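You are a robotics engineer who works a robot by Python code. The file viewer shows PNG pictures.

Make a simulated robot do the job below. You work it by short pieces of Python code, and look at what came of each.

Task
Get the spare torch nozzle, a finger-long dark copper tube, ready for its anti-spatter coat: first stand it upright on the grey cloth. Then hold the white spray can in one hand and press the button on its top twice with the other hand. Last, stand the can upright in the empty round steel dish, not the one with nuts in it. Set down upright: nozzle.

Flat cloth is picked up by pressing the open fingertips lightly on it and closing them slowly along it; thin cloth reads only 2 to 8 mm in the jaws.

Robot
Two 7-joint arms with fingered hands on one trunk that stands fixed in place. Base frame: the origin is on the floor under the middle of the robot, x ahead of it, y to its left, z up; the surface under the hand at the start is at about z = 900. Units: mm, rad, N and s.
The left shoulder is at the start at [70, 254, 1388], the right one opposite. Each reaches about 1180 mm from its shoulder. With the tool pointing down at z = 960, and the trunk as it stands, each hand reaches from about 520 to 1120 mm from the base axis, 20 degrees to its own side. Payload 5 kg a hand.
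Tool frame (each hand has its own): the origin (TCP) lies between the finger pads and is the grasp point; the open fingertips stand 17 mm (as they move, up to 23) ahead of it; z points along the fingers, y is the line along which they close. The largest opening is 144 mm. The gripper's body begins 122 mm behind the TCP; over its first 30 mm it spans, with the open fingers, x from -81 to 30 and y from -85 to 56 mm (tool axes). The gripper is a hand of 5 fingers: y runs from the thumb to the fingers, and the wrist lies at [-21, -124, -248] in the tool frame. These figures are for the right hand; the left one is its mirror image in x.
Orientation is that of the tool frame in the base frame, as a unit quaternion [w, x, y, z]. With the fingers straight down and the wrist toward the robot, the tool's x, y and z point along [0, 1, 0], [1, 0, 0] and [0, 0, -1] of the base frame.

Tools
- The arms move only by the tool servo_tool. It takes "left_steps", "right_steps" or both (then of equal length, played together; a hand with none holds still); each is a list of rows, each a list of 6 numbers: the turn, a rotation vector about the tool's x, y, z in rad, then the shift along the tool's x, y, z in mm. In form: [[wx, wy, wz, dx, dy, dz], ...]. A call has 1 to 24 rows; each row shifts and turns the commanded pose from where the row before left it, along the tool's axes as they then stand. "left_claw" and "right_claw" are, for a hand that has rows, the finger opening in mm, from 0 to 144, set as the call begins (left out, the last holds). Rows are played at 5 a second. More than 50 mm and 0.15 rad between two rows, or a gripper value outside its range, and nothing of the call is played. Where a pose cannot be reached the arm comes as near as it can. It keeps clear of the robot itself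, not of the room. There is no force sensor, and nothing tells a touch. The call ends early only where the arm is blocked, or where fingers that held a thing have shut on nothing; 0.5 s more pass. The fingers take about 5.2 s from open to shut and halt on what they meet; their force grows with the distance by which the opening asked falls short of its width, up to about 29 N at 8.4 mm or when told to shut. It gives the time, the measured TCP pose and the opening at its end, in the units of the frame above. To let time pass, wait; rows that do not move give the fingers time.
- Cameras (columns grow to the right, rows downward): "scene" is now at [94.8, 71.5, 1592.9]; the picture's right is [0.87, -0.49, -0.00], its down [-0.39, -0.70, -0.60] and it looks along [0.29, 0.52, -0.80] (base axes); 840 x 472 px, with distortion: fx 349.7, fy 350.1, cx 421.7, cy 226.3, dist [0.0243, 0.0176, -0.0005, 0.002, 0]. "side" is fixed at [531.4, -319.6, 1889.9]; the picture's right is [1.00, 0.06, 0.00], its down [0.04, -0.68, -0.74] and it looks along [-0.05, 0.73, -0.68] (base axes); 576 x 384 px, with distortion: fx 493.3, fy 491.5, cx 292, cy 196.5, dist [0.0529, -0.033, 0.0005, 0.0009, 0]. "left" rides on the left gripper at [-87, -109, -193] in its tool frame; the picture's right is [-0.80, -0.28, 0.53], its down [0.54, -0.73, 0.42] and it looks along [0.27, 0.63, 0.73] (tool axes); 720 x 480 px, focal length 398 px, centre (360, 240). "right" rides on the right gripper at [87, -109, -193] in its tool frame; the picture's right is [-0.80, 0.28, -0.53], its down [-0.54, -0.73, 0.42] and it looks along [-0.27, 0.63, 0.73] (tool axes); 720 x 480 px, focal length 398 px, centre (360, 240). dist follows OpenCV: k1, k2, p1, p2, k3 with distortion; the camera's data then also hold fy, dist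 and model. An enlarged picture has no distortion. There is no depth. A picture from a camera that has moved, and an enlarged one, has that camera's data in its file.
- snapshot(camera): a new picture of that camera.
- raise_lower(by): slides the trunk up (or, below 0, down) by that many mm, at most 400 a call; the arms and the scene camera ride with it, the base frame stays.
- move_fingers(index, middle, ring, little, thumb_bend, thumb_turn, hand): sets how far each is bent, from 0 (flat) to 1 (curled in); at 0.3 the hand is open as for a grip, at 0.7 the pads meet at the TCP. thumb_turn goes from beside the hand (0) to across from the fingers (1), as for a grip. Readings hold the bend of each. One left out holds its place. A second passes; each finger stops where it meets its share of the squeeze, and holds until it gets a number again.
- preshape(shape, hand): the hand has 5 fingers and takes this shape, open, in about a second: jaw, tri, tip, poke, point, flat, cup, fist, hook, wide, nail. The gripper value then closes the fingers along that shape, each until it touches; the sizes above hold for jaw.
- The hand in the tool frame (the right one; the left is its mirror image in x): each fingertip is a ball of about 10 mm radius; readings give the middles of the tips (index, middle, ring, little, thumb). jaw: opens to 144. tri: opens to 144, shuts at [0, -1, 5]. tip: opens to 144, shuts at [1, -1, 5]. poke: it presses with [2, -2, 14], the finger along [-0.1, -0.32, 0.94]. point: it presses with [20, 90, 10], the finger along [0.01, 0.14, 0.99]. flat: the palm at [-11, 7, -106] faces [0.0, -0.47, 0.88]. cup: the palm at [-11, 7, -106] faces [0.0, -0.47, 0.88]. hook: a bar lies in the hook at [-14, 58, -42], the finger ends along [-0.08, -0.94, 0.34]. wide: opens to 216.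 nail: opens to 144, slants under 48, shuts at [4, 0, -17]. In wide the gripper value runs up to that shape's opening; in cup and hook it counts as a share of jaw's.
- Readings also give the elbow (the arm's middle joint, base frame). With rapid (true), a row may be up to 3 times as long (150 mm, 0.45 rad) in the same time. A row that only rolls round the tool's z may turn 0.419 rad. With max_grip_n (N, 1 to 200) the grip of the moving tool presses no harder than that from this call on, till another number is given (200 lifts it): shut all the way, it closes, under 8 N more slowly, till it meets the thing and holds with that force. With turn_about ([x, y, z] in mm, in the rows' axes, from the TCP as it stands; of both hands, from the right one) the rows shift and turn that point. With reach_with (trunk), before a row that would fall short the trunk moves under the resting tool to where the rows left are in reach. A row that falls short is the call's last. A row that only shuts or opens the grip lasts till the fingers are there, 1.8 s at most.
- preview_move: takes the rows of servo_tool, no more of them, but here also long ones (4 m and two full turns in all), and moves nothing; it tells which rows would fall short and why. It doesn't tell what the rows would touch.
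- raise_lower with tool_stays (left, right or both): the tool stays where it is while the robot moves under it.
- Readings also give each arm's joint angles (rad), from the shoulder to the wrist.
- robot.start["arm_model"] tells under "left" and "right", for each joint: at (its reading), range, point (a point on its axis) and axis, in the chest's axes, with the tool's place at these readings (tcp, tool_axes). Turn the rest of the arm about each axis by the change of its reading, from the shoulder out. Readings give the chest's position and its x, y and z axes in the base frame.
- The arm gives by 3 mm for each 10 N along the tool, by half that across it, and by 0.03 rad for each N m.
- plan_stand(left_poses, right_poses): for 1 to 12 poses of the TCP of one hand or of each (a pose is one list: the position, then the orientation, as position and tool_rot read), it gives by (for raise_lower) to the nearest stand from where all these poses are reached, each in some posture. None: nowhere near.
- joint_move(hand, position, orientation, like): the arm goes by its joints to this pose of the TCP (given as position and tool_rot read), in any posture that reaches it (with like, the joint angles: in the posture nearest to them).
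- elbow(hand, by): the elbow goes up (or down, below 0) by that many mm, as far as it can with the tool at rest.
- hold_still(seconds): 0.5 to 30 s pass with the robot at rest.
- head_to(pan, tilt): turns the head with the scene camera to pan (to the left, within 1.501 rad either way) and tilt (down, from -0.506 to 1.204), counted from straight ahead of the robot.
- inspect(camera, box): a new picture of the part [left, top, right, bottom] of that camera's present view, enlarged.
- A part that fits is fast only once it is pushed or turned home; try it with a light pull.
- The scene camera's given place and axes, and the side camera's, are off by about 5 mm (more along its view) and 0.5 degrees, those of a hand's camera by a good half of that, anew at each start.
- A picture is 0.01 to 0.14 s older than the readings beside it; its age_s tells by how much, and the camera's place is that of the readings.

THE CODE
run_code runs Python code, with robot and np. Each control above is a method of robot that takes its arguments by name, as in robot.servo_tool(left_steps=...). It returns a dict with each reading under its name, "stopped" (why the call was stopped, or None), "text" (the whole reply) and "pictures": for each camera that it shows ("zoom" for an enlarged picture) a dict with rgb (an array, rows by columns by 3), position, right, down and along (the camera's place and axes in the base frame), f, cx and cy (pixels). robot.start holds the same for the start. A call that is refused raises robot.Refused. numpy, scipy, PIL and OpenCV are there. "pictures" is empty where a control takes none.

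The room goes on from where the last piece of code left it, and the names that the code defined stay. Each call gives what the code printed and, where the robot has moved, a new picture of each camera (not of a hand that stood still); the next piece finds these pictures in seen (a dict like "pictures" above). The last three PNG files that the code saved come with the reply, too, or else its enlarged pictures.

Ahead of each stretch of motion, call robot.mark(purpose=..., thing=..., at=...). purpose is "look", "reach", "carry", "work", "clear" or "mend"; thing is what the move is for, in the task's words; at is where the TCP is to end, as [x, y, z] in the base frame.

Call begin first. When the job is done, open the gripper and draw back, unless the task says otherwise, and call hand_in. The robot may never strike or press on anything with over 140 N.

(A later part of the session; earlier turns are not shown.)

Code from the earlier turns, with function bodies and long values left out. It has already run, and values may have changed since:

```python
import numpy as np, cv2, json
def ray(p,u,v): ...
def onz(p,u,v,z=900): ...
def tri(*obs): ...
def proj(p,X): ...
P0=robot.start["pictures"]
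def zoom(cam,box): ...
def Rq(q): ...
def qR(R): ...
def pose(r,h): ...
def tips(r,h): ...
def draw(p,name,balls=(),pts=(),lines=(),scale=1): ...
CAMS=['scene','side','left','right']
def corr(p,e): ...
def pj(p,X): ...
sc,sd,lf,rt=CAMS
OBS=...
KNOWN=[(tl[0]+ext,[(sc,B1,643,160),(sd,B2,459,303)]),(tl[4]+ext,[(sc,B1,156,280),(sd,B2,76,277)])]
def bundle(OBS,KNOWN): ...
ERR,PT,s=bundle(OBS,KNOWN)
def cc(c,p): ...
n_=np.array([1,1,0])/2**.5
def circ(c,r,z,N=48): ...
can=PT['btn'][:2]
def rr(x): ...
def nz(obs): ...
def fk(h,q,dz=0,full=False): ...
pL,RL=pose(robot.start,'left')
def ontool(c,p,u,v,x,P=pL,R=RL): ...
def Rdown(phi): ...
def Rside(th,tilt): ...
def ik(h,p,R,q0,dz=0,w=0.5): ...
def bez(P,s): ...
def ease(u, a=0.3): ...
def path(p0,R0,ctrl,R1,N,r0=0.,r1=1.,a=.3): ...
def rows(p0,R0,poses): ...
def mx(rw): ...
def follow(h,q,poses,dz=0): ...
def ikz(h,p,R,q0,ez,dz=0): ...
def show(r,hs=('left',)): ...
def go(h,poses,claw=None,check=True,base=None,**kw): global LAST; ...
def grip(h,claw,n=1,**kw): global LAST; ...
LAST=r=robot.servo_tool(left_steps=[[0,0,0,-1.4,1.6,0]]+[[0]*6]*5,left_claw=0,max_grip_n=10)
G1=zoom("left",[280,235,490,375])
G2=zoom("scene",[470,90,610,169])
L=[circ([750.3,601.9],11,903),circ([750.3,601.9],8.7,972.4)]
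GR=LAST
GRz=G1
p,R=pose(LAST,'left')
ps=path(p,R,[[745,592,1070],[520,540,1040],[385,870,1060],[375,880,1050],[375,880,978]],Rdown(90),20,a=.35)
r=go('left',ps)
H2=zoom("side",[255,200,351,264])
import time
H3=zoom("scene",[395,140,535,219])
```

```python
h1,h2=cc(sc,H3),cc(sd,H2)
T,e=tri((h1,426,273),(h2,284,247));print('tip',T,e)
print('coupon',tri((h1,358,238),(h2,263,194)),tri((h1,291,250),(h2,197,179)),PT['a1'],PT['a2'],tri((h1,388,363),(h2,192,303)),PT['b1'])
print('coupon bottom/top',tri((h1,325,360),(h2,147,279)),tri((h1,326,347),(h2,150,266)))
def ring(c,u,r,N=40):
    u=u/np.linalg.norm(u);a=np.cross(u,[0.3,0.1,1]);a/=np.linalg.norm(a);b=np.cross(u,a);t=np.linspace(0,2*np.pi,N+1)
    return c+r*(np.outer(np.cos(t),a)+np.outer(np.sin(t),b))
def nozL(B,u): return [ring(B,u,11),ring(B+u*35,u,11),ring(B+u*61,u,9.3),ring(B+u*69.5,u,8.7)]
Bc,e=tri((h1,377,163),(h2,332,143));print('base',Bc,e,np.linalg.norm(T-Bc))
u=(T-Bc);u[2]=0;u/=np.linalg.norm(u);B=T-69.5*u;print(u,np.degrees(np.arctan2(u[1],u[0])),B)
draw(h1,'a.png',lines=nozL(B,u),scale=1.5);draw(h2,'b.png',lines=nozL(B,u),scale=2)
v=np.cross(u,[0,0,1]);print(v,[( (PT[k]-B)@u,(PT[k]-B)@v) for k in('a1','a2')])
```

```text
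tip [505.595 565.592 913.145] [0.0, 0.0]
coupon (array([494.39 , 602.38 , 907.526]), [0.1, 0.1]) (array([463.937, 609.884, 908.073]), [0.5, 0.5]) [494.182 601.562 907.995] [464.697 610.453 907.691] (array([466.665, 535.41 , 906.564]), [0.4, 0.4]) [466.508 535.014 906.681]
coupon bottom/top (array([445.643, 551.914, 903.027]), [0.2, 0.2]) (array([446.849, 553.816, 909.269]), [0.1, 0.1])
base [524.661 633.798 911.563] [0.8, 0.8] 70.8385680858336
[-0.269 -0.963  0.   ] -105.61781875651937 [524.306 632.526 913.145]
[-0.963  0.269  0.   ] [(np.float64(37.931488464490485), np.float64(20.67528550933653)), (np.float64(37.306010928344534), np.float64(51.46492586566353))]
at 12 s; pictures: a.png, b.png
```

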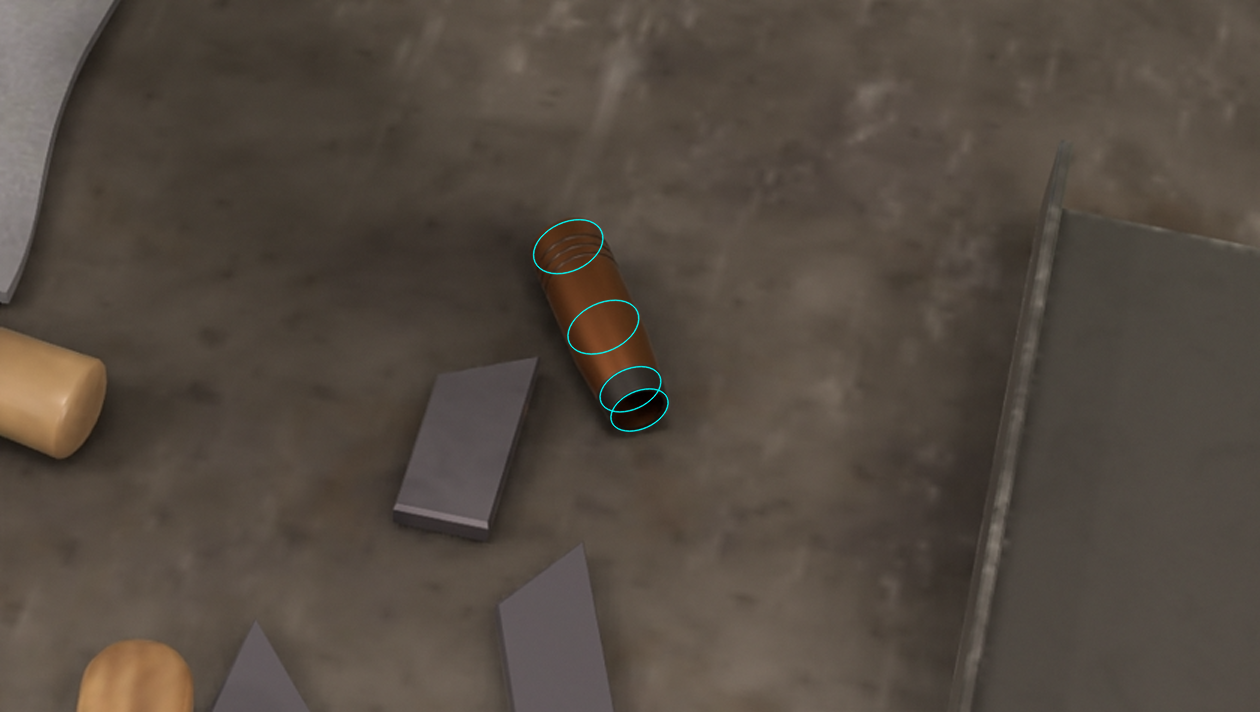

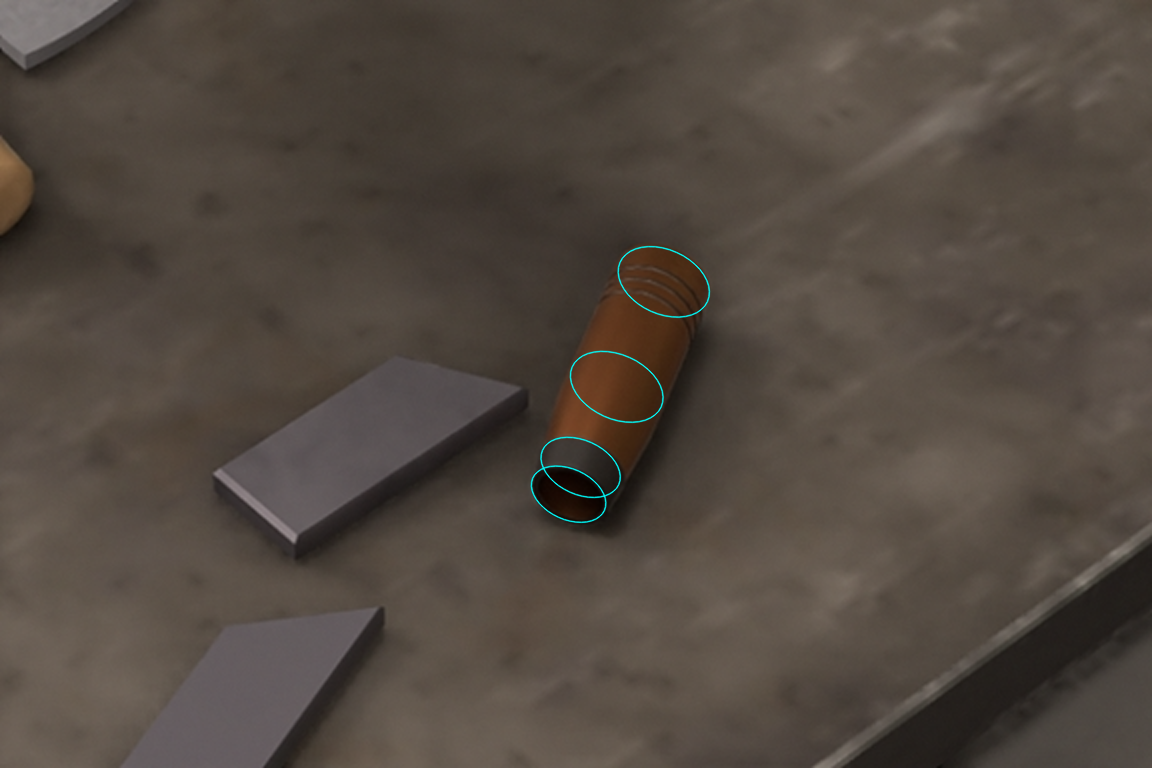

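```python
NB,NU=B.copy(),u.copy()
qa=np.array(GR['left_joint angles'])
print('emul',follow('left',qa,ps[:13])[0],LAST['left_joint angles'])
# tucked knuckles from the grip picture
Pg,Rg=pose(GR,'left')
for n,uu,vv,x in[('lPIP',265,180,72),('lDIP',329,194,64),('ltip',362,146,51),('mDIP',303,222,22),('edge',270,65,80)]: print(n,ontool(sc,G2,uu,vv,x,Pg,Rg))
Rp=Rside(-105.6,135);print(Rp)
p,R=pose(LAST,'left');pk=NB+NU*27+[0,0,4]
for th in(-45,-20,10,45):
    sq=[(pk+[0,0,45],Rp),(pk,Rp),(pk+[0,0,30],Rp),([375,880,990],Rside(th,45)),([375,880,938],Rside(th,45))]
    print(th,robot.preview_move(left_steps=rows(p,R,[(np.array(a,float),b) for a,b in sq]))['text'].split('\n')[0])
    q=np.array(LAST['left_joint angles']);a0,b0=p,R
    for a,b in sq+[([375,880,1060],Rside(th,45)),([630,675,1050],Rside(45,20))]:
        a=np.array(a,float);q,e,pts=follow('left',q,path(a0,b0,[a],b,12));a0,b0=a,b;print('  ',q,round(e,1),pts[3].round(),pts[5].round())
```

```text
emul [-0.223  2.194 -0.574  2.027  1.145 -0.933  2.314] [-0.175, 2.128, -0.522, 2.047, 1.131, -1.042, 2.295]
lPIP [ 72.     19.567 -62.841]
lDIP [ 64.    -10.292 -72.334]
ltip [ 51.     -9.151 -90.97 ]
mDIP [22.    36.269 -9.619]
edge [  80.      25.227 -119.141]
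[[ 0.19   0.963  0.19 ]
 [ 0.681 -0.269  0.681]
 [ 0.707  0.    -0.707]]
-45 every row is in reach
   [-0.857  2.337 -0.313  2.294 -0.167 -1.148  1.802] 0.0 [ 332.  598. 1571.] [ 354.  485. 1153.]
   [-1.005  2.298 -0.222  2.227 -0.187 -1.189  1.801] 0.0 [ 347.  608. 1523.] [ 354.  485. 1108.]
   [-0.905  2.323 -0.284  2.273 -0.174 -1.163  1.802] 0.0 [ 337.  602. 1555.] [ 354.  485. 1138.]
   [ 1.777  2.136 -2.144  1.457 -0.563  0.557  2.794] 0.0 [-146.  665. 1323.] [ 152.  927. 1150.]
   [ 1.918  2.132 -2.295  1.387 -0.542  0.555  2.707] 0.0 [-134.  664. 1289.] [ 152.  927. 1098.]
   [ 1.618  2.155 -1.949  1.529 -0.601  0.58   2.914] 0.0 [-159.  662. 1364.] [ 152.  927. 1220.]
   [ 2.266  1.736 -2.566  2.203  0.225 -1.627  3.002] 166.0 [  45.  718. 1329.] [ 424.  528. 1242.]
-20 every row is in reach
   [-0.857  2.337 -0.313  2.294 -0.167 -1.148  1.802] 0.0 [ 332.  598. 1571.] [ 354.  485. 1153.]
   [-1.005  2.298 -0.222  2.227 -0.187 -1.189  1.801] 0.0 [ 347.  608. 1523.] [ 354.  485. 1108.]
   [-0.905  2.323 -0.284  2.273 -0.174 -1.163  1.802] 0.0 [ 337.  602. 1555.] [ 354.  485. 1138.]
   [ 1.424  2.143 -2.071  1.763 -0.397 -0.071  3.002] 0.0 [-157.  664. 1405.] [ 153.  828. 1150.]
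   [ 1.624  2.136 -2.25   1.695 -0.455 -0.068  2.974] 0.0 [-155.  664. 1354.] [ 153.  828. 1098.]
   [ 1.19   2.183 -1.846  1.833 -0.287 -0.054  3.002] 0.0 [-157.  656. 1469.] [ 153.  828. 1220.]
   [ 2.266  1.736 -2.566  2.203  0.225 -1.627  3.002] 166.0 [  45.  718. 1329.] [ 424.  528. 1242.]
10 every row is in reach
   [-0.857  2.337 -0.313  2.294 -0.167 -1.148  1.802] 0.0 [ 332.  598. 1571.] [ 354.  485. 1153.]
   [-1.005  2.298 -0.222  2.227 -0.187 -1.189  1.801] 0.0 [ 347.  608. 1523.] [ 354.  485. 1108.]
   [-0.905  2.323 -0.284  2.273 -0.174 -1.163  1.802] 0.0 [ 337.  602. 1555.] [ 354.  485. 1138.]
   [ 1.288  2.068 -2.015  2.003  0.016 -0.764  3.002] 0.0 [-121.  680. 1428.] [ 209.  724. 1150.]
   [ 1.509  2.045 -2.242  1.933 -0.065 -0.768  3.002] 0.0 [-119.  683. 1378.] [ 209.  724. 1098.]
   [ 1.323  2.171 -1.875  2.076  0.228 -0.769  2.748] 0.0 [-161.  659. 1436.] [ 209.  724. 1220.]
   [ 2.266  1.736 -2.566  2.203  0.225 -1.627  3.002] 166.0 [  45.  718. 1329.] [ 424.  528. 1242.]
45 every row is in reach
   [-0.857  2.337 -0.313  2.294 -0.167 -1.148  1.802] 0.0 [ 332.  598. 1571.] [ 354.  485. 1153.]
   [-1.005  2.298 -0.222  2.227 -0.187 -1.189  1.801] 0.0 [ 347.  608. 1523.] [ 354.  485. 1108.]
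   [-0.905  2.323 -0.284  2.273 -0.174 -1.163  1.802] 0.0 [ 337.  602. 1555.] [ 354.  485. 1138.]
   [ 1.915  1.976 -2.361  2.032  0.281 -1.534  3.002] 0.0 [ -73.  693. 1310.] [ 328.  657. 1150.]
   [ 2.091  2.008 -2.566  1.966  0.204 -1.496  3.002] 3.7 [ -72.  686. 1273.] [ 326.  659. 1102.]
   [ 2.038  2.079 -2.248  2.107  0.289 -1.637  2.773] 0.0 [-101.  676. 1277.] [ 328.  657. 1220.]
   [ 2.266  1.736 -2.566  2.203  0.225 -1.627  3.002] 166.0 [  45.  718. 1329.] [ 424.  528. 1242.]
at 12 s; pictures: scene, side
```

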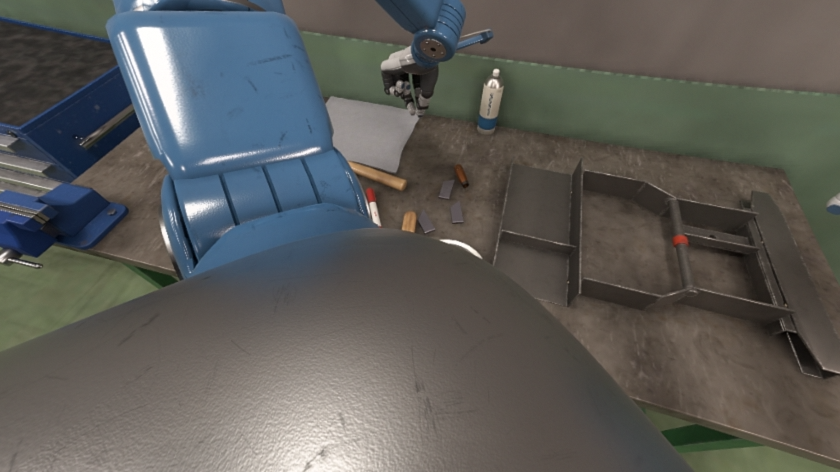

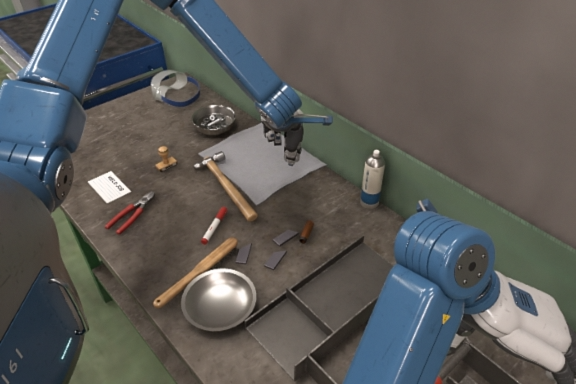

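```python
HB=np.array([[0,0,5,14],[-10,45,-45,14],[16,45,-50,14],[60,25,-62,14],[-10,38,-103,18],[62,25,-115,22],[0,-45,-25,14],[0,-60,-67,20],[-10,-50,-125,28],[55,-50,-150,30],[21,-91,-204,55],[-92,-120,-206,24],[21,-124,-248,85]],float)
def clear(p,R,h='left'):
    X=p+(HB[:,:3]*([1,1,1] if h=='left' else [-1,1,1]))@R.T;r=HB[:,3]
    dc=np.hypot(np.maximum(0,np.linalg.norm(X[:,:2]-can,axis=1)-26),np.maximum(0,X[:,2]-1092))-r
    return round((1030-X@n_-r).min()),round((X[:,2]-r).min()-902),round(dc.min())
qn=np.array(LAST['left_joint angles']);pre=pk+[0,0,75]
for ez in(1200,1280,1350):
    qg,e,pts=ikz('left',pre,Rp,np.array([-.2,1.2,-.2,2.2,.3,-1.2,.5]),ez);print('\nEZ',ez,qg,round(e,1),pts[3].round())
    for s_ in np.linspace(0,1,7):
        a,b=fk('left',qn+(qg-qn)*s_);print('    ',a.round(),clear(a,b))
    for th in(-20,20):
      q=qg;a0,b0=pre,Rp
      for a,b in [(pk,Rp),(pk+[0,0,30],Rp),([375,880,990],Rside(th,45)),([375,880,938],Rside(th,45)),([375,880,1060],Rside(th,45)),([630,675,1050],Rside(45,20)),([690,735,1030],Rside(45,20))]:
        a=np.array(a,float);q,e,pts=follow('left',q,path(a0,b0,[a],b,12));a0,b0=a,b;print(th,q,round(e,1),pts[3].round(),pts[5].round())
```

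```text
EZ 1200 [-0.675  1.068  0.346  2.333  0.143 -1.103  0.185] 0.0 [ -38.  670. 1200.]
     [ 461.  748. 1050.] (122, 129, 186)
     [483. 666. 987.] (148, 66, 127)
     [499. 600. 950.] (186, 30, 138)
     [514. 558. 936.] (200, 15, 152)
     [527. 544. 940.] (213, 19, 165)
     [531. 561. 960.] (213, 39, 165)
     [517. 607. 992.] (210, 73, 162)
-20 [-0.606  0.996  0.171  2.228 -0.01  -1.011  0.219] 0.0 [ -43.  650. 1164.] [ 354.  485. 1108.]
-20 [-0.635  1.028  0.236  2.273  0.049 -1.048  0.209] 0.0 [ -41.  659. 1179.] [ 354.  485. 1138.]
-20 [-0.701  0.575  1.087  1.762  1.145 -0.817  0.727] 0.0 [-159.  534. 1091.] [ 153.  828. 1150.]
-20 [-0.668  0.547  1.021  1.695  1.154 -0.748  0.65 ] 0.0 [-153.  523. 1075.] [ 153.  828. 1098.]
-20 [-0.741  0.622  1.183  1.832  1.154 -0.913  0.813] 0.0 [-163.  553. 1113.] [ 153.  828. 1220.]
-20 [ 0.273 -0.199  0.552  1.922 -1.248 -1.072  2.173] 0.0 [224. 179. 951.] [ 548.  417. 1115.]
-20 [ 0.382 -0.08   0.59   1.686 -1.244 -1.034  2.257] 0.0 [272. 236. 965.] [ 608.  477. 1095.]
20 [-0.606  0.996  0.171  2.228 -0.01  -1.011  0.219] 0.0 [ -43.  650. 1164.] [ 354.  485. 1108.]
20 [-0.635  1.028  0.236  2.273  0.049 -1.048  0.209] 0.0 [ -41.  659. 1179.] [ 354.  485. 1138.]
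20 [-0.158  0.227  1.086  2.042  0.076 -1.201  1.25 ] 0.0 [ 16. 389. 943.] [ 238.  698. 1150.]
20 [-0.168  0.177  1.071  1.971  0.055 -1.081  1.251] 0.0 [ 11. 366. 937.] [ 238.  698. 1098.]
20 [-0.135  0.314  1.108  2.116  0.107 -1.363  1.25 ] 0.0 [ 28. 428. 955.] [ 238.  698. 1220.]
20 [ 0.271 -0.194  0.548  1.922 -1.245 -1.077  2.174] 0.0 [223. 181. 951.] [ 548.  417. 1115.]
20 [ 0.379 -0.077  0.586  1.686 -1.241 -1.038  2.259] 0.0 [271. 237. 965.] [ 608.  477. 1095.]

EZ 1280 [-0.868  1.26   0.416  2.333  0.103 -1.076  0.431] 0.0 [  -8.  704. 1280.]
     [ 461.  748. 1050.] (122, 129, 186)
     [484. 672. 991.] (145, 70, 126)
     [498. 610. 954.] (181, 33, 133)
     [510. 570. 936.] (198, 16, 151)
     [520. 555. 938.] (212, 17, 163)
     [525. 568. 956.] (213, 36, 164)
     [517. 607. 992.] (210, 73, 162)
-20 [-0.687  1.263  0.088  2.228 -0.071 -1.022  0.558] 0.0 [  10.  700. 1259.] [ 354.  485. 1108.]
-20 [-0.777  1.276  0.225  2.273 -0.007 -1.042  0.523] 0.0 [   5.  704. 1273.] [ 354.  485. 1138.]
-20 [-0.95   0.689  1.025  1.762  1.221 -0.587  0.872] 0.0 [-197.  574. 1175.] [ 153.  828. 1150.]
-20 [-0.904  0.678  0.932  1.695  1.231 -0.514  0.807] 0.0 [-189.  569. 1157.] [ 153.  828. 1098.]
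-20 [-1.004  0.71   1.156  1.832  1.236 -0.689  0.936] 0.0 [-203.  583. 1197.] [ 153.  828. 1220.]
-20 [ 0.187 -0.031  0.395  1.922 -1.153 -1.261  2.252] 0.0 [190. 253. 935.] [ 548.  417. 1115.]
-20 [ 0.302  0.063  0.43   1.686 -1.131 -1.198  2.331] 0.0 [240. 298. 953.] [ 608.  477. 1095.]
20 [-0.687  1.263  0.088  2.228 -0.071 -1.022  0.558] 0.0 [  10.  700. 1259.] [ 354.  485. 1108.]
20 [-0.777  1.276  0.225  2.273 -0.007 -1.042  0.523] 0.0 [   5.  704. 1273.] [ 354.  485. 1138.]
20 [-0.359  0.342  0.986  2.042  0.11  -1.179  1.508] 0.0 [-63. 438. 978.] [ 238.  698. 1150.]
20 [-0.357  0.292  0.954  1.971  0.066 -1.067  1.515] 0.0 [-64. 416. 969.] [ 238.  698. 1098.]
20 [-0.35   0.424  1.036  2.116  0.171 -1.329  1.5  ] 0.0 [-55. 474. 993.] [ 238.  698. 1220.]
20 [ 0.162  0.036  0.34   1.922 -1.114 -1.33   2.286] 0.0 [179. 282. 933.] [ 548.  417. 1115.]
20 [ 0.277  0.121  0.371  1.686 -1.087 -1.259  2.362] 0.0 [229. 323. 952.] [ 608.  477. 1095.]

EZ 1350 [-1.295  1.415  0.738  2.333  0.062 -1.06   0.651] 0.0 [  30.  720. 1350.]
     [ 461.  748. 1050.] (122, 129, 186)
     [490. 667. 990.] (145, 69, 121)
     [505. 600. 949.] (184, 28, 135)
     [514. 558. 929.] (204, 8, 156)
     [520. 545. 929.] (219, 8, 170)
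     [523. 562. 949.] (217, 29, 169)
     [517. 607. 992.] (210, 73, 162)
-20 [-1.152  1.573  0.37   2.227 -0.131 -1.057  0.943] 0.0 [  97.  722. 1364.] [ 354.  485. 1108.]
-20 [-1.12   1.47   0.45   2.273 -0.051 -1.049  0.775] 0.0 [  56.  721. 1346.] [ 354.  485. 1138.]
-20 [-1.149  0.782  1.002  1.762  1.249 -0.41   1.001] 0.0 [-206.  604. 1244.] [ 153.  828. 1150.]
-20 [-1.095  0.789  0.887  1.695  1.248 -0.33   0.961] 0.0 [-195.  605. 1227.] [ 153.  828. 1098.]
-20 [-1.152  0.759  1.153  1.832  1.271 -0.566  1.005] 0.0 [-213.  599. 1246.] [ 153.  828. 1220.]
-20 [ 0.156  0.052  0.326  1.922 -1.104 -1.347  2.295] 0.0 [176. 289. 933.] [ 548.  417. 1115.]
-20 [ 0.272  0.135  0.357  1.686 -1.075 -1.273  2.371] 0.0 [226. 329. 952.] [ 608.  477. 1095.]
20 [-1.152  1.573  0.37   2.227 -0.131 -1.057  0.943] 0.0 [  97.  722. 1364.] [ 354.  485. 1108.]
20 [-1.12   1.47   0.45   2.273 -0.051 -1.049  0.775] 0.0 [  56.  721. 1346.] [ 354.  485. 1138.]
20 [-0.597  0.501  0.896  2.042  0.14  -1.142  1.821] 0.0 [-134.  503. 1047.] [ 238.  698. 1150.]
20 [-0.576  0.456  0.838  1.971  0.073 -1.047  1.838] 0.0 [-132.  483. 1033.] [ 238.  698. 1098.]
20 [-0.612  0.569  0.984  2.116  0.233 -1.27   1.797] 0.0 [-131.  531. 1068.] [ 238.  698. 1220.]
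20 [ 0.094  0.318  0.124  1.922 -0.935 -1.597  2.448] 0.0 [147. 404. 951.] [ 548.  417. 1115.]
20 [ 0.211  0.366  0.141  1.686 -0.892 -1.487  2.515] 0.0 [196. 426. 970.] [ 608.  477. 1095.]
at 12 s; pictures: none, as the robot has not moved
```

```python
p,R=pose(LAST,'left')
ctr=NB+NU*27
pk=ctr-Rp@np.array([-1,-1,5.5]);print(pk)
ps=path(p,R,[[505,630,1050],pk+[0,0,90],pk+[0,0,30]],Rp,20,r1=.92,a=.27)
print([clear(a,b) for a,b in ps],mx(rows(p,R,ps)))
robot.mark(purpose="mend",thing="spare torch nozzle",at=[float(v) for v in pk])
LAST=r=robot.preshape(shape="tip",hand="left");show(r)
r=go('left',ps,claw=42,base=(p,R))
```

```text
[517.144 603.19  917.742]
[(117, 124, 179), (118, 124, 176), (121, 124, 166), (125, 124, 154), (131, 124, 143), (138, 123, 134), (145, 121, 127), (154, 119, 125), (163, 116, 125), (171, 112, 129), (178, 107, 136), (187, 99, 140), (195, 90, 147), (202, 80, 154), (206, 68, 159), (209, 56, 161), (211, 44, 163), (213, 36, 164), (213, 30, 164), (213, 28, 164)] (20, np.float64(0.132), np.float64(13.4))
t 13.1 stopped None chest [6.4, 3.4, 1388.8]
left [464.4, 752.8, 1044.1] [0.0, 0.001, 1.0, -0.002] w 132.7 
 q [-0.175, 2.128, -0.524, 2.047, 1.133, -1.04, 2.293] elbow [138.1, 657.9, 1612.2] 
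 tips [[-3.1, 72.3, 7.6], [12.6, -6.2, -67.2], [35.5, -9.7, -79.9], [52.3, -12.6, -89.0], [-1.0, -79.4, 4.4]] [0.33, 0.93, 0.96, 0.97, 0.35, 0.98]
rows (20, np.float64(0.132), np.float64(13.4))
t 18.1 stopped None chest [8.0, 2.9, 1387.7]
left [518.2, 602.1, 949.1] [-0.232, 0.735, 0.559, 0.305] w 42.0 
 q [-0.869, 2.272, -0.271, 2.299, -0.162, -1.176, 1.73] elbow [315.3, 615.5, 1553.9] 
 tips [[-0.1, 30.9, 6.1], [11.8, -6.4, -67.7], [36.1, -9.7, -78.9], [50.7, -11.8, -88.0], [0.1, -32.6, 3.9]] [0.58, 0.93, 0.95, 0.96, 0.58, 1.0]
at 18 s; pictures: scene, left, side
```

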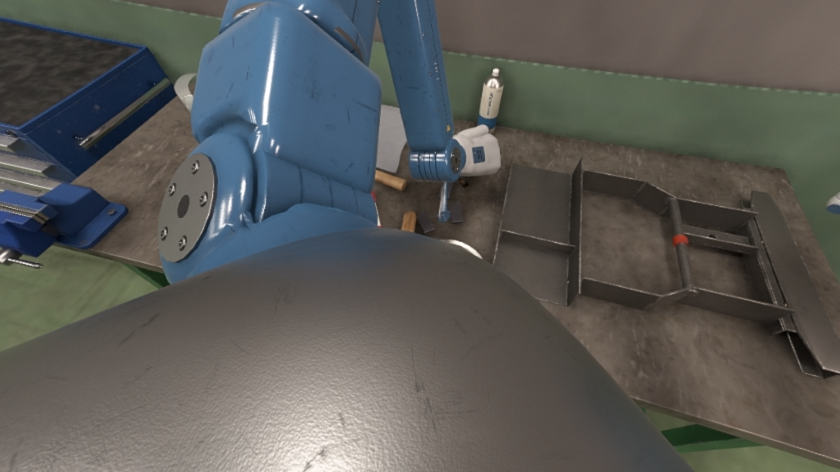

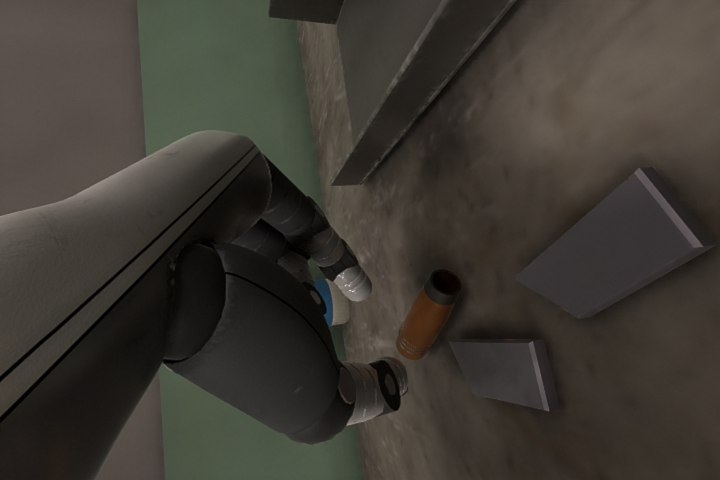

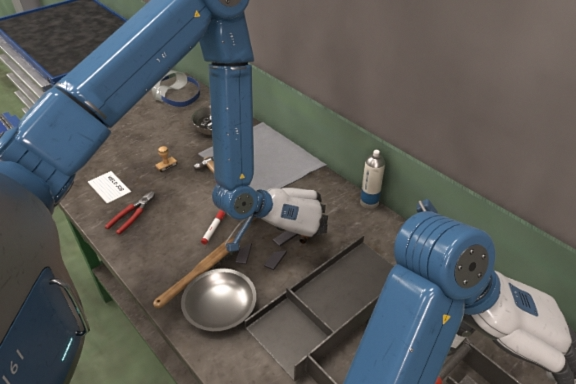

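```python
J1=zoom("left",[300,240,600,440]);j1=cc(lf,J1);JR=LAST
tl=tips(LAST,'left');print(tl)
draw(j1,'a.png',lines=nozL(NB,NU),balls=[(tl[0],8.7),(tl[4],10.3)],pts=[PT[k] for k in('a1','a2','b1','b2')],scale=1.5)
print(proj(j1,[T,PT['a1'],PT['b1'],PT['b2']])*1.5)
print(tri((j1,353,100),(h1,426,273),(h2,284,247)))
```

```text
[[ 549.112  597.942  944.72 ]
 [ 501.459  565.645 1005.263]
 [ 500.745  575.421 1030.378]
 [ 499.755  579.708 1047.141]
 [ 487.54   613.535  946.418]]
[[ 521.285  140.477]
 [ 537.694  357.749]
 [ 777.296  123.996]
 [1001.866  256.281]]
(array([505.793, 567.079, 911.522]), [0.6, 0.8, 0.3])
at 18 s; pictures: a.png
```

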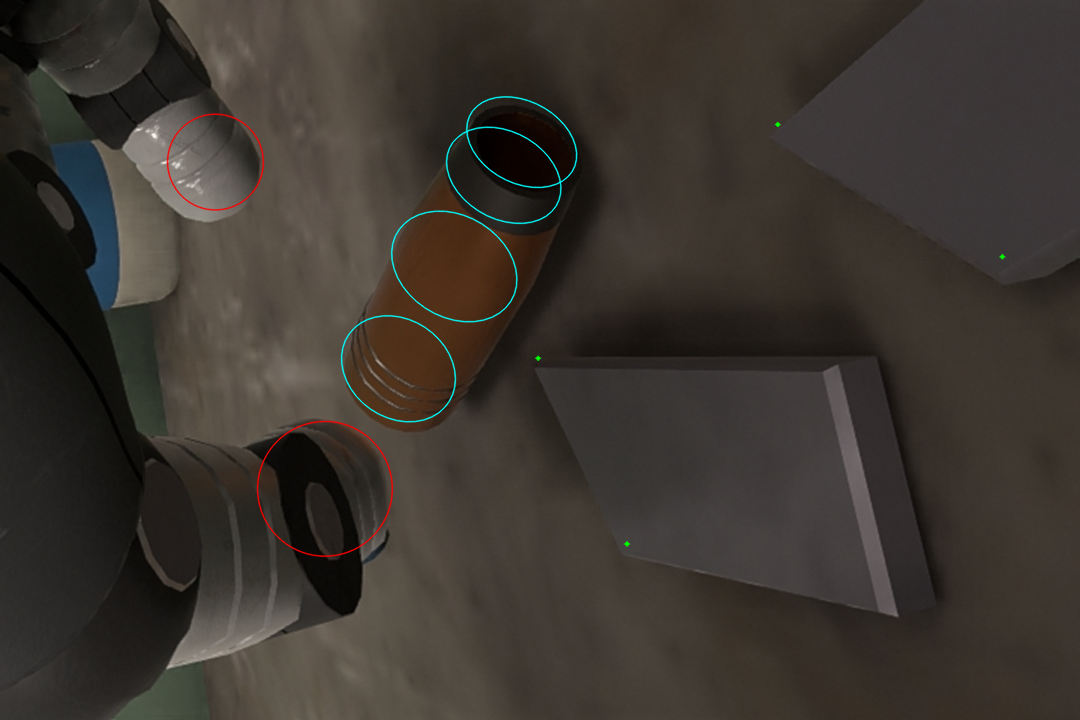

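```python
OBS['a1'].append((lf,J1,534/1.5,367/1.5));OBS['a2'].append((lf,J1,622/1.5,554/1.5));OBS['b1'].append((lf,J1,775/1.5,137/1.5))
OBS['a1']+= [(sc,H3,358,238),(sd,H2,263,194)]
OBS['a3']=[(lf,J1,823/1.5,371/1.5),(sc,H3,326,347),(sd,H2,150,266)]
OBS['a3b']=[(lf,J1,877/1.5,356/1.5),(sc,H3,325,360),(sd,H2,147,279)]
OBS['a4b']=[(lf,J1,936/1.5,604/1.5),(sc,H3,262,348),(sd,H2,107,245)]
OBS['T']=[(lf,J1,527/1.5,149/1.5),(sc,H3,426,273),(sd,H2,284,247)]
OBS['noz'].append((lf,GRz,248,276))
ERR0=ERR
ERR,PT,s=bundle(OBS,KNOWN)
for c in CAMS: print(c,ERR[c][:3],np.degrees(ERR[c][3:]))
for n in ['btn','noz','a1','a2','b1','a3','a3b','a4b','T','cl1','cl2','cl3','tc']: print(n,PT[n],[np.round(pj(corr(p,ERR[c]),PT[n])-[u,v],1).tolist() for c,p,u,v in OBS[n]])
T=PT['T'];NB=T-69.5*NU
draw(cc(lf,J1),'a.png',lines=nozL(NB,NU),balls=[(tl[0],8.7),(tl[4],10.3)],pts=[PT[k] for k in('a1','a2','b1','b2')],scale=1.5)
print([( (PT[k]-NB)@NU,(PT[k]-NB)@np.cross(NU,[0,0,1])) for k in('a1','a2')])
```

```text
scene [-1.153  0.504  2.174] [-0.349  0.091  0.106]
side [0.549 0.123 3.56 ] [-0.004  0.086 -0.026]
left [-2.704 -2.124 -2.291] [-0.224 -0.048  0.258]
right [-0.306 -0.899  0.06 ] [ 0.07  -0.002  0.014]
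btn [ 690.3    735.084 1092.19 ] [[-1.3, 1.7], [-1.0, 0.0], [-0.7, -1.2]]
noz [750.135 602.395 972.577] [[0.6, -0.0], [0.0, 0.7], [-0.4, 0.6], [-0.1, 0.0]]
a1 [494.177 602.146 909.321] [[0.3, -0.5], [-0.4, -0.7], [-0.3, -0.2], [0.6, -0.1], [0.8, -0.1], [-0.7, -0.3]]
a2 [464.577 610.761 909.399] [[0.3, -0.7], [-0.0, -0.6], [0.4, 0.1], [0.3, -0.1]]
b1 [466.467 535.662 907.857] [[-0.3, -1.2], [-0.1, 0.8], [0.2, -0.4], [0.2, -0.1]]
a3 [446.882 555.286 909.038] [[-0.3, -0.2], [-1.0, 0.1], [0.1, 0.4]]
a3b [445.684 553.14  902.971] [[-0.3, -0.0], [-0.6, 0.8], [0.2, 0.0]]
a4b [425.932 572.379 903.433] [[0.2, -0.3], [-0.1, -0.2], [-0.2, -0.9]]
T [505.815 566.579 912.871] [[-0.6, 0.6], [-0.1, 0.9], [0.4, 0.9]]
cl1 [ 342.092 1120.95   911.217] [[-0.2, -0.4], [0.0, 0.4]]
cl2 [567.134 897.995 910.695] [[0.2, 0.7], [0.1, -0.8]]
cl3 [370.256 700.513 912.698] [[-0.1, -0.6], [-0.1, 0.5]]
tc [1255.749  206.638  905.983] [[-0.1, -0.1], [0.3, 0.1]]
[(np.float64(38.379809770987116), np.float64(20.783952390205673)), (np.float64(38.052170952572204), np.float64(51.610578914578845))]
at 18 s; pictures: a.png
```

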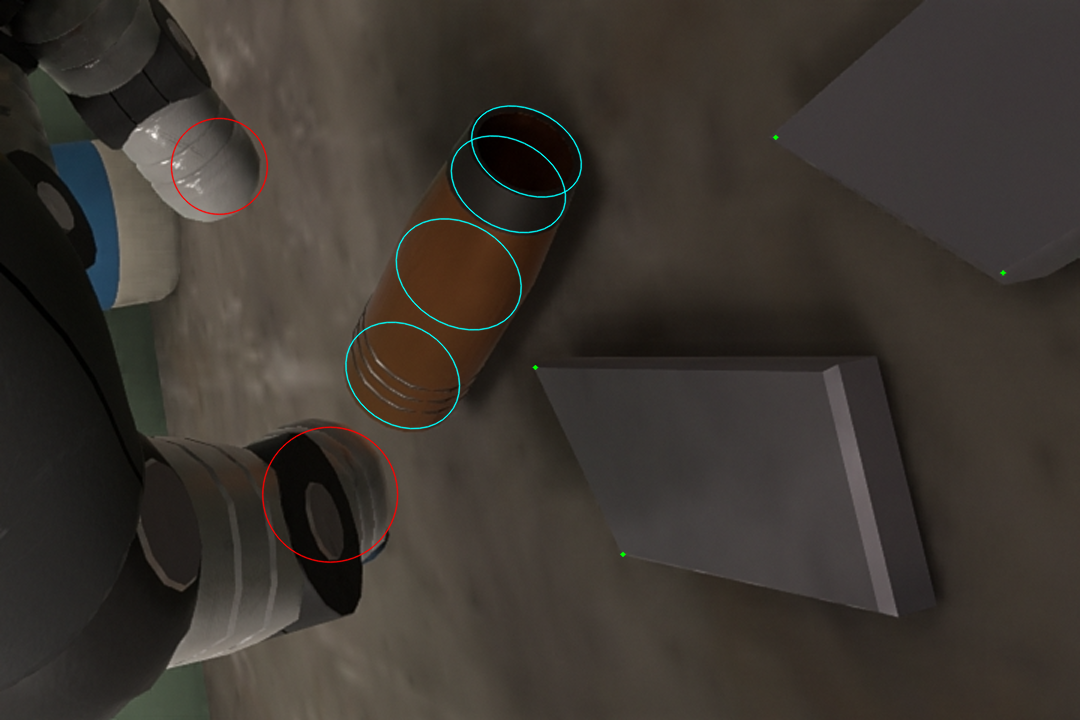

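```python
can=PT['btn'][:2]
p,R=pose(LAST,'left')
r=go('left',path(p,R,[p+[-1.8,2.1,-15],p+[-1.8,2.1,-32.5]],R,6))
print(tips(LAST,'left')[[0,4]])
def nozview(name,B,u,box=[290,240,500,380]):
    Z=zoom("left",box);tl=tips(LAST,'left')
    Zb=dict(Z);Zb['rgb']=(255*(Z['rgb']/255.)**.7).astype(np.uint8)
    draw(cc(lf,Zb),name,lines=nozL(B,u),balls=[(tl[0],8.7),(tl[4],10.3)],scale=1.5);return Z
K1=nozview('a.png',NB,NU)
```

```text
rows (6, np.float64(0.0), np.float64(7.0))
t 19.7 stopped None chest [7.8, 3.1, 1387.5]
left [516.1, 604.0, 916.2] [-0.232, 0.735, 0.559, 0.305] w 42.1 
 q [-0.981, 2.232, -0.201, 2.251, -0.187, -1.204, 1.719] elbow [324.8, 630.2, 1513.0] 
 tips [[-0.1, 30.9, 6.1], [11.8, -6.4, -67.7], [36.1, -9.7, -78.9], [50.7, -11.8, -88.0], [0.1, -32.6, 3.9]] [0.58, 0.93, 0.95, 0.96, 0.58, 1.0]
[[547.012 599.842 911.82 ]
 [485.44  615.435 913.518]]
at 20 s; pictures: scene, left, side, a.png
```

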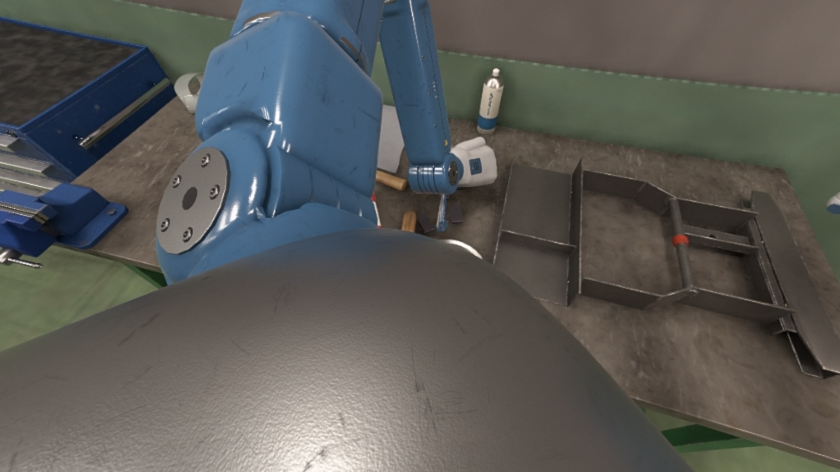

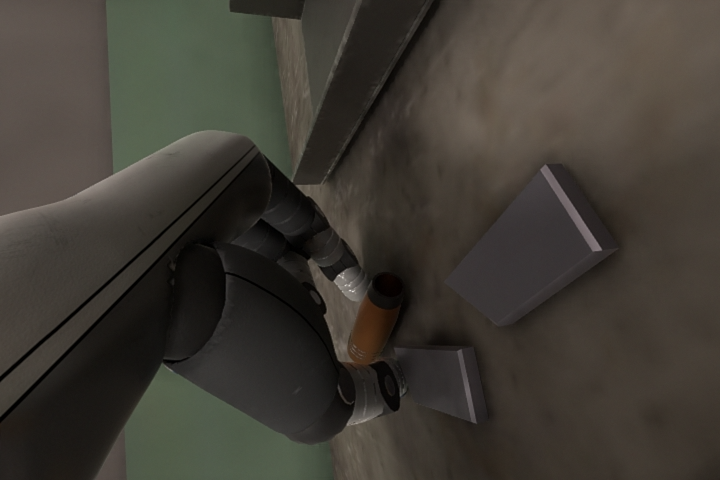

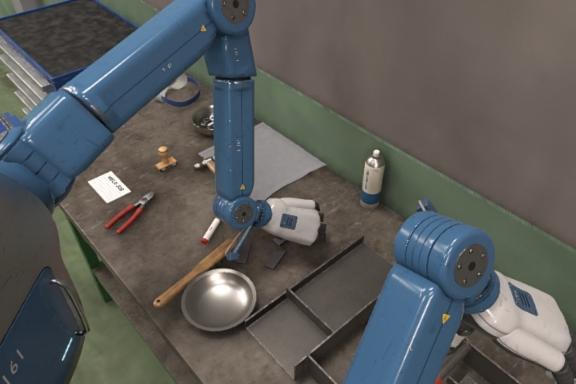

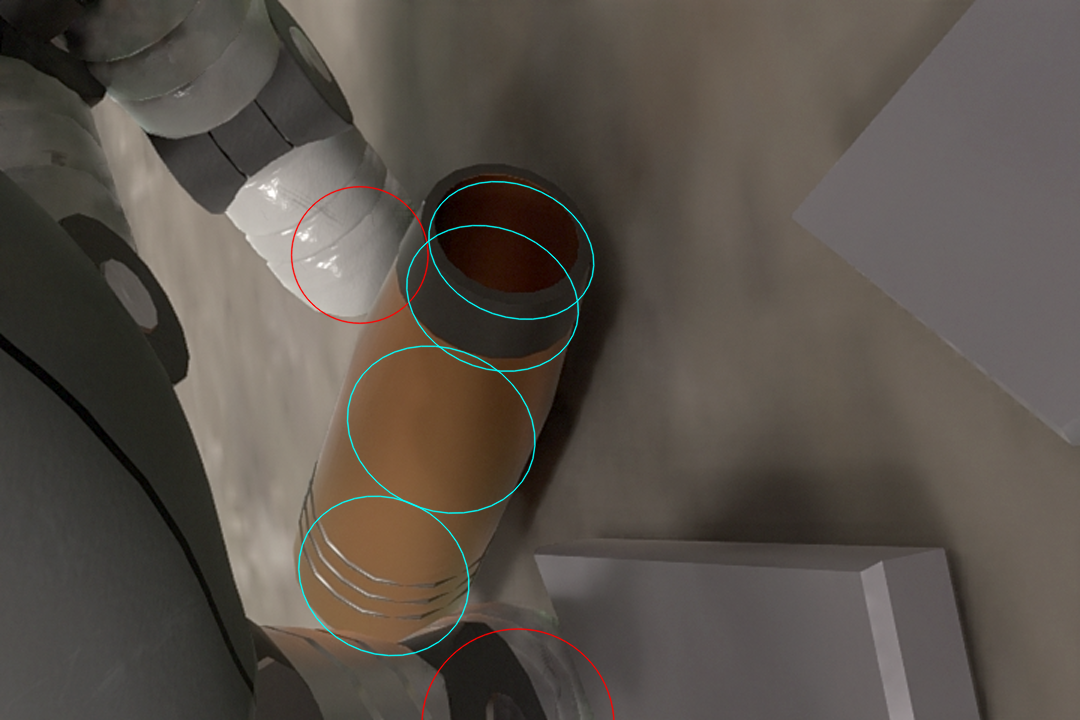

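```python
r=grip('left',0,n=8,max_grip_n=6)
K2=nozview('a.png',NB,NU);G2R=LAST
Pg2,Rg2=pose(LAST,'left');Bt=Rg2.T@(NB-Pg2);Ut=Rg2.T@NU;print(Bt,Ut)
if 17<r['left_width']<25:
    r=go('left',path(Pg2,Rg2,[Pg2+[0,0,11]],Rg2,3))
    p,R=pose(LAST,'left');K3=nozview('b.png',p+R@Bt,R@Ut)
```

```text
t 22.8 stopped None chest [7.8, 2.9, 1387.5]
left [516.4, 603.8, 916.7] [-0.232, 0.735, 0.559, 0.306] w 18.5 
 q [-0.979, 2.231, -0.201, 2.251, -0.188, -1.204, 1.721] elbow [322.8, 628.2, 1515.3] 
 tips [[-1.3, 15.7, 6.4], [12.1, -3.5, -83.6], [36.8, -5.6, -91.9], [53.2, -8.5, -100.1], [0.0, -22.4, 4.0]] [0.66, 1.0, 1.0, 1.0, 0.63, 1.0]
[19.006 -0.123 24.542] [-0.705 -0.002 -0.709]
rows (3, np.float64(0.0), np.float64(4.7))
t 23.9 stopped None chest [7.1, 2.8, 1389.0]
left [515.3, 603.1, 925.9] [-0.231, 0.736, 0.559, 0.304] w 18.0 
 q [-0.948, 2.243, -0.227, 2.264, -0.185, -1.196, 1.728] elbow [320.0, 625.0, 1528.2] 
 tips [[-1.2, 16.7, 6.5], [12.2, -4.2, -78.4], [34.9, -8.2, -87.3], [52.1, -9.4, -96.3], [0.0, -22.4, 4.0]] [0.65, 0.98, 0.99, 1.0, 0.64, 1.0]
at 24 s; pictures: scene, left, side, a.png, b.png
```

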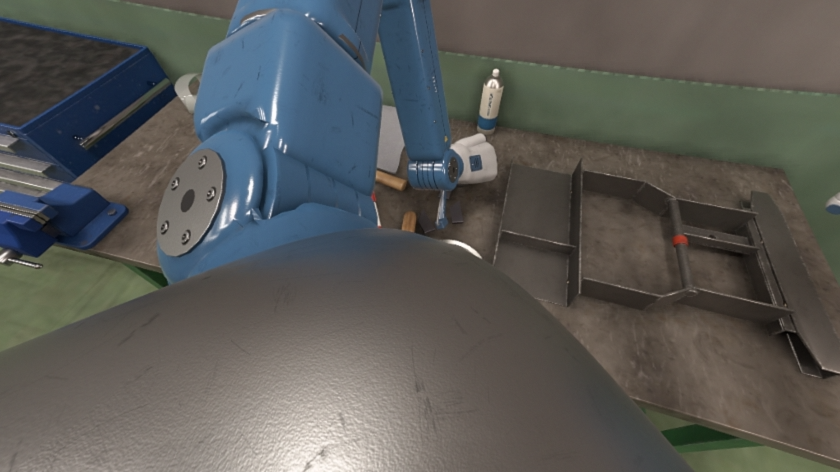

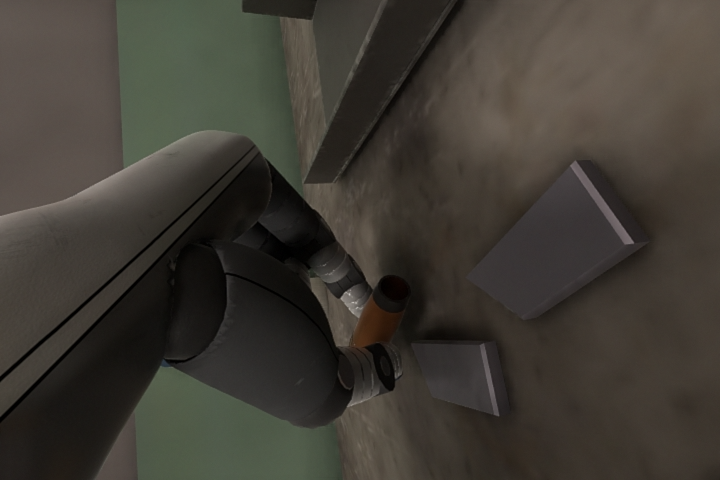

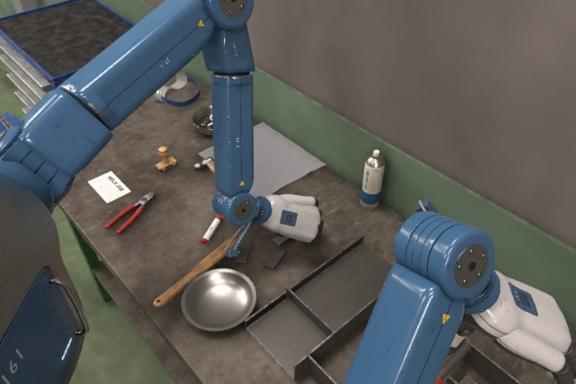

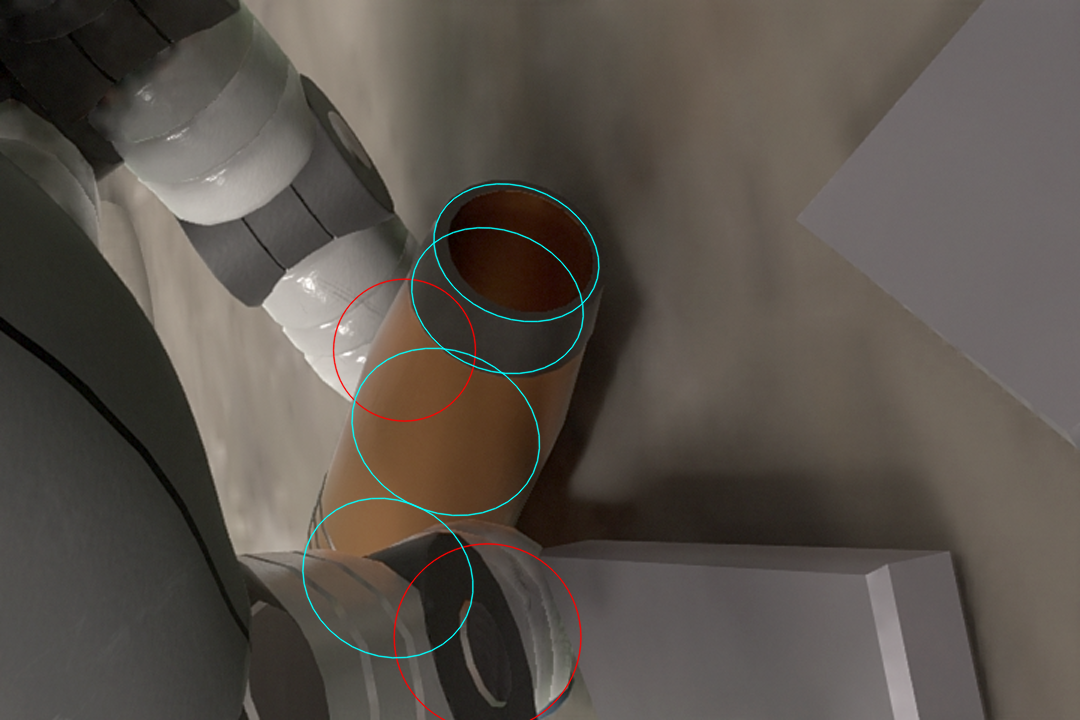

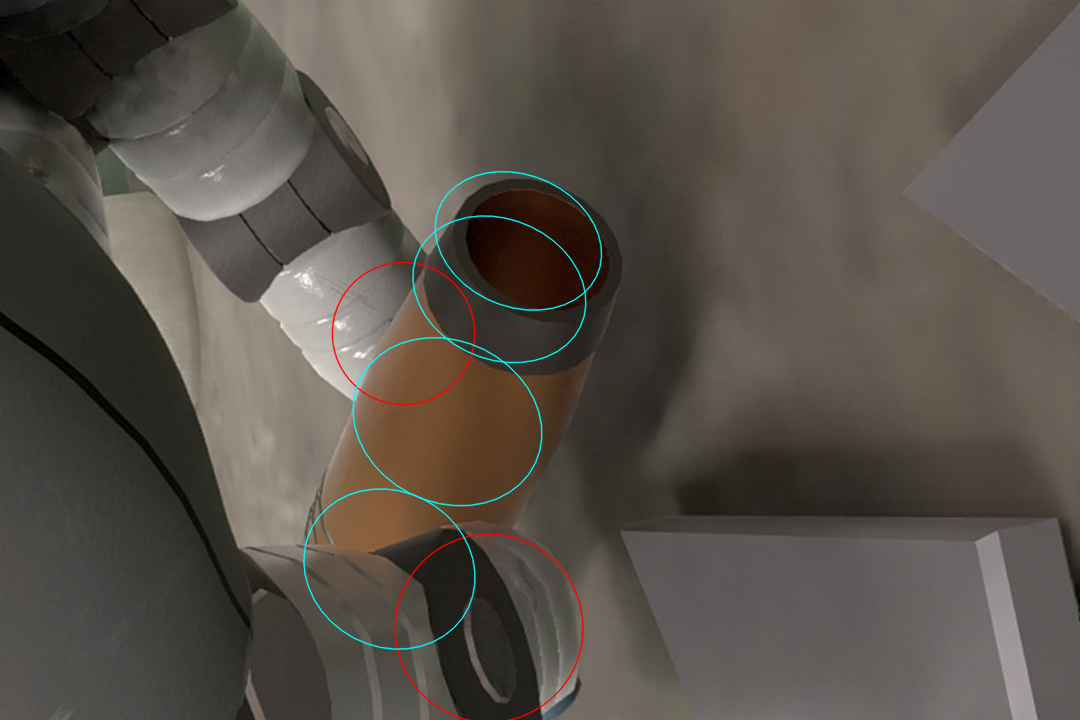

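```python
LAST=r=robot.hold_still(seconds=1.5);show(r)
p,R=pose(LAST,'left');K4=nozview('b.png',p+R@Bt,R@Ut)
for K in(K1,K2,K3,K4): print(K['position'],K['along'],K['right'],K['age_s'])
print(R.T@(K4['position']-p),R.T@K4['along'],R.T@K4['right'])
print(RL.T@(P0['left']['position']-pL),RL.T@P0['left']['along'],RL.T@P0['left']['right'])
```

```text
t 25.4 stopped None chest [7.3, 2.7, 1388.9]
left [514.8, 603.8, 926.6] [-0.232, 0.735, 0.56, 0.305] w 17.6 
 q [-0.949, 2.244, -0.225, 2.265, -0.183, -1.197, 1.726] elbow [320.0, 625.0, 1528.2] 
 tips [[-1.2, 16.7, 6.5], [12.7, -5.1, -75.8], [34.9, -8.2, -87.3], [52.3, -9.4, -95.1], [0.0, -22.4, 4.0]] [0.65, 0.97, 0.99, 1.0, 0.64, 1.0]
[357.4 440.4 990.8] [ 0.793  0.513 -0.328] [-0.324 -0.1   -0.941] 0.026
[357.5 440.4 991. ] [ 0.794  0.512 -0.327] [-0.322 -0.101 -0.941] 0.015
[ 357.2  441.7 1000.3] [ 0.793  0.513 -0.328] [-0.322 -0.104 -0.941] 0.028
[ 357.6  441.2 1000.9] [ 0.794  0.514 -0.325] [-0.321 -0.1   -0.942] 0.022
[ -87.627 -108.316 -193.029] [0.269 0.629 0.73 ] [-0.795 -0.283  0.537]
[ -87.345 -110.264 -191.089] [0.266 0.628 0.731] [-0.796 -0.284  0.534]
at 25 s; pictures: scene, side, b.png
```

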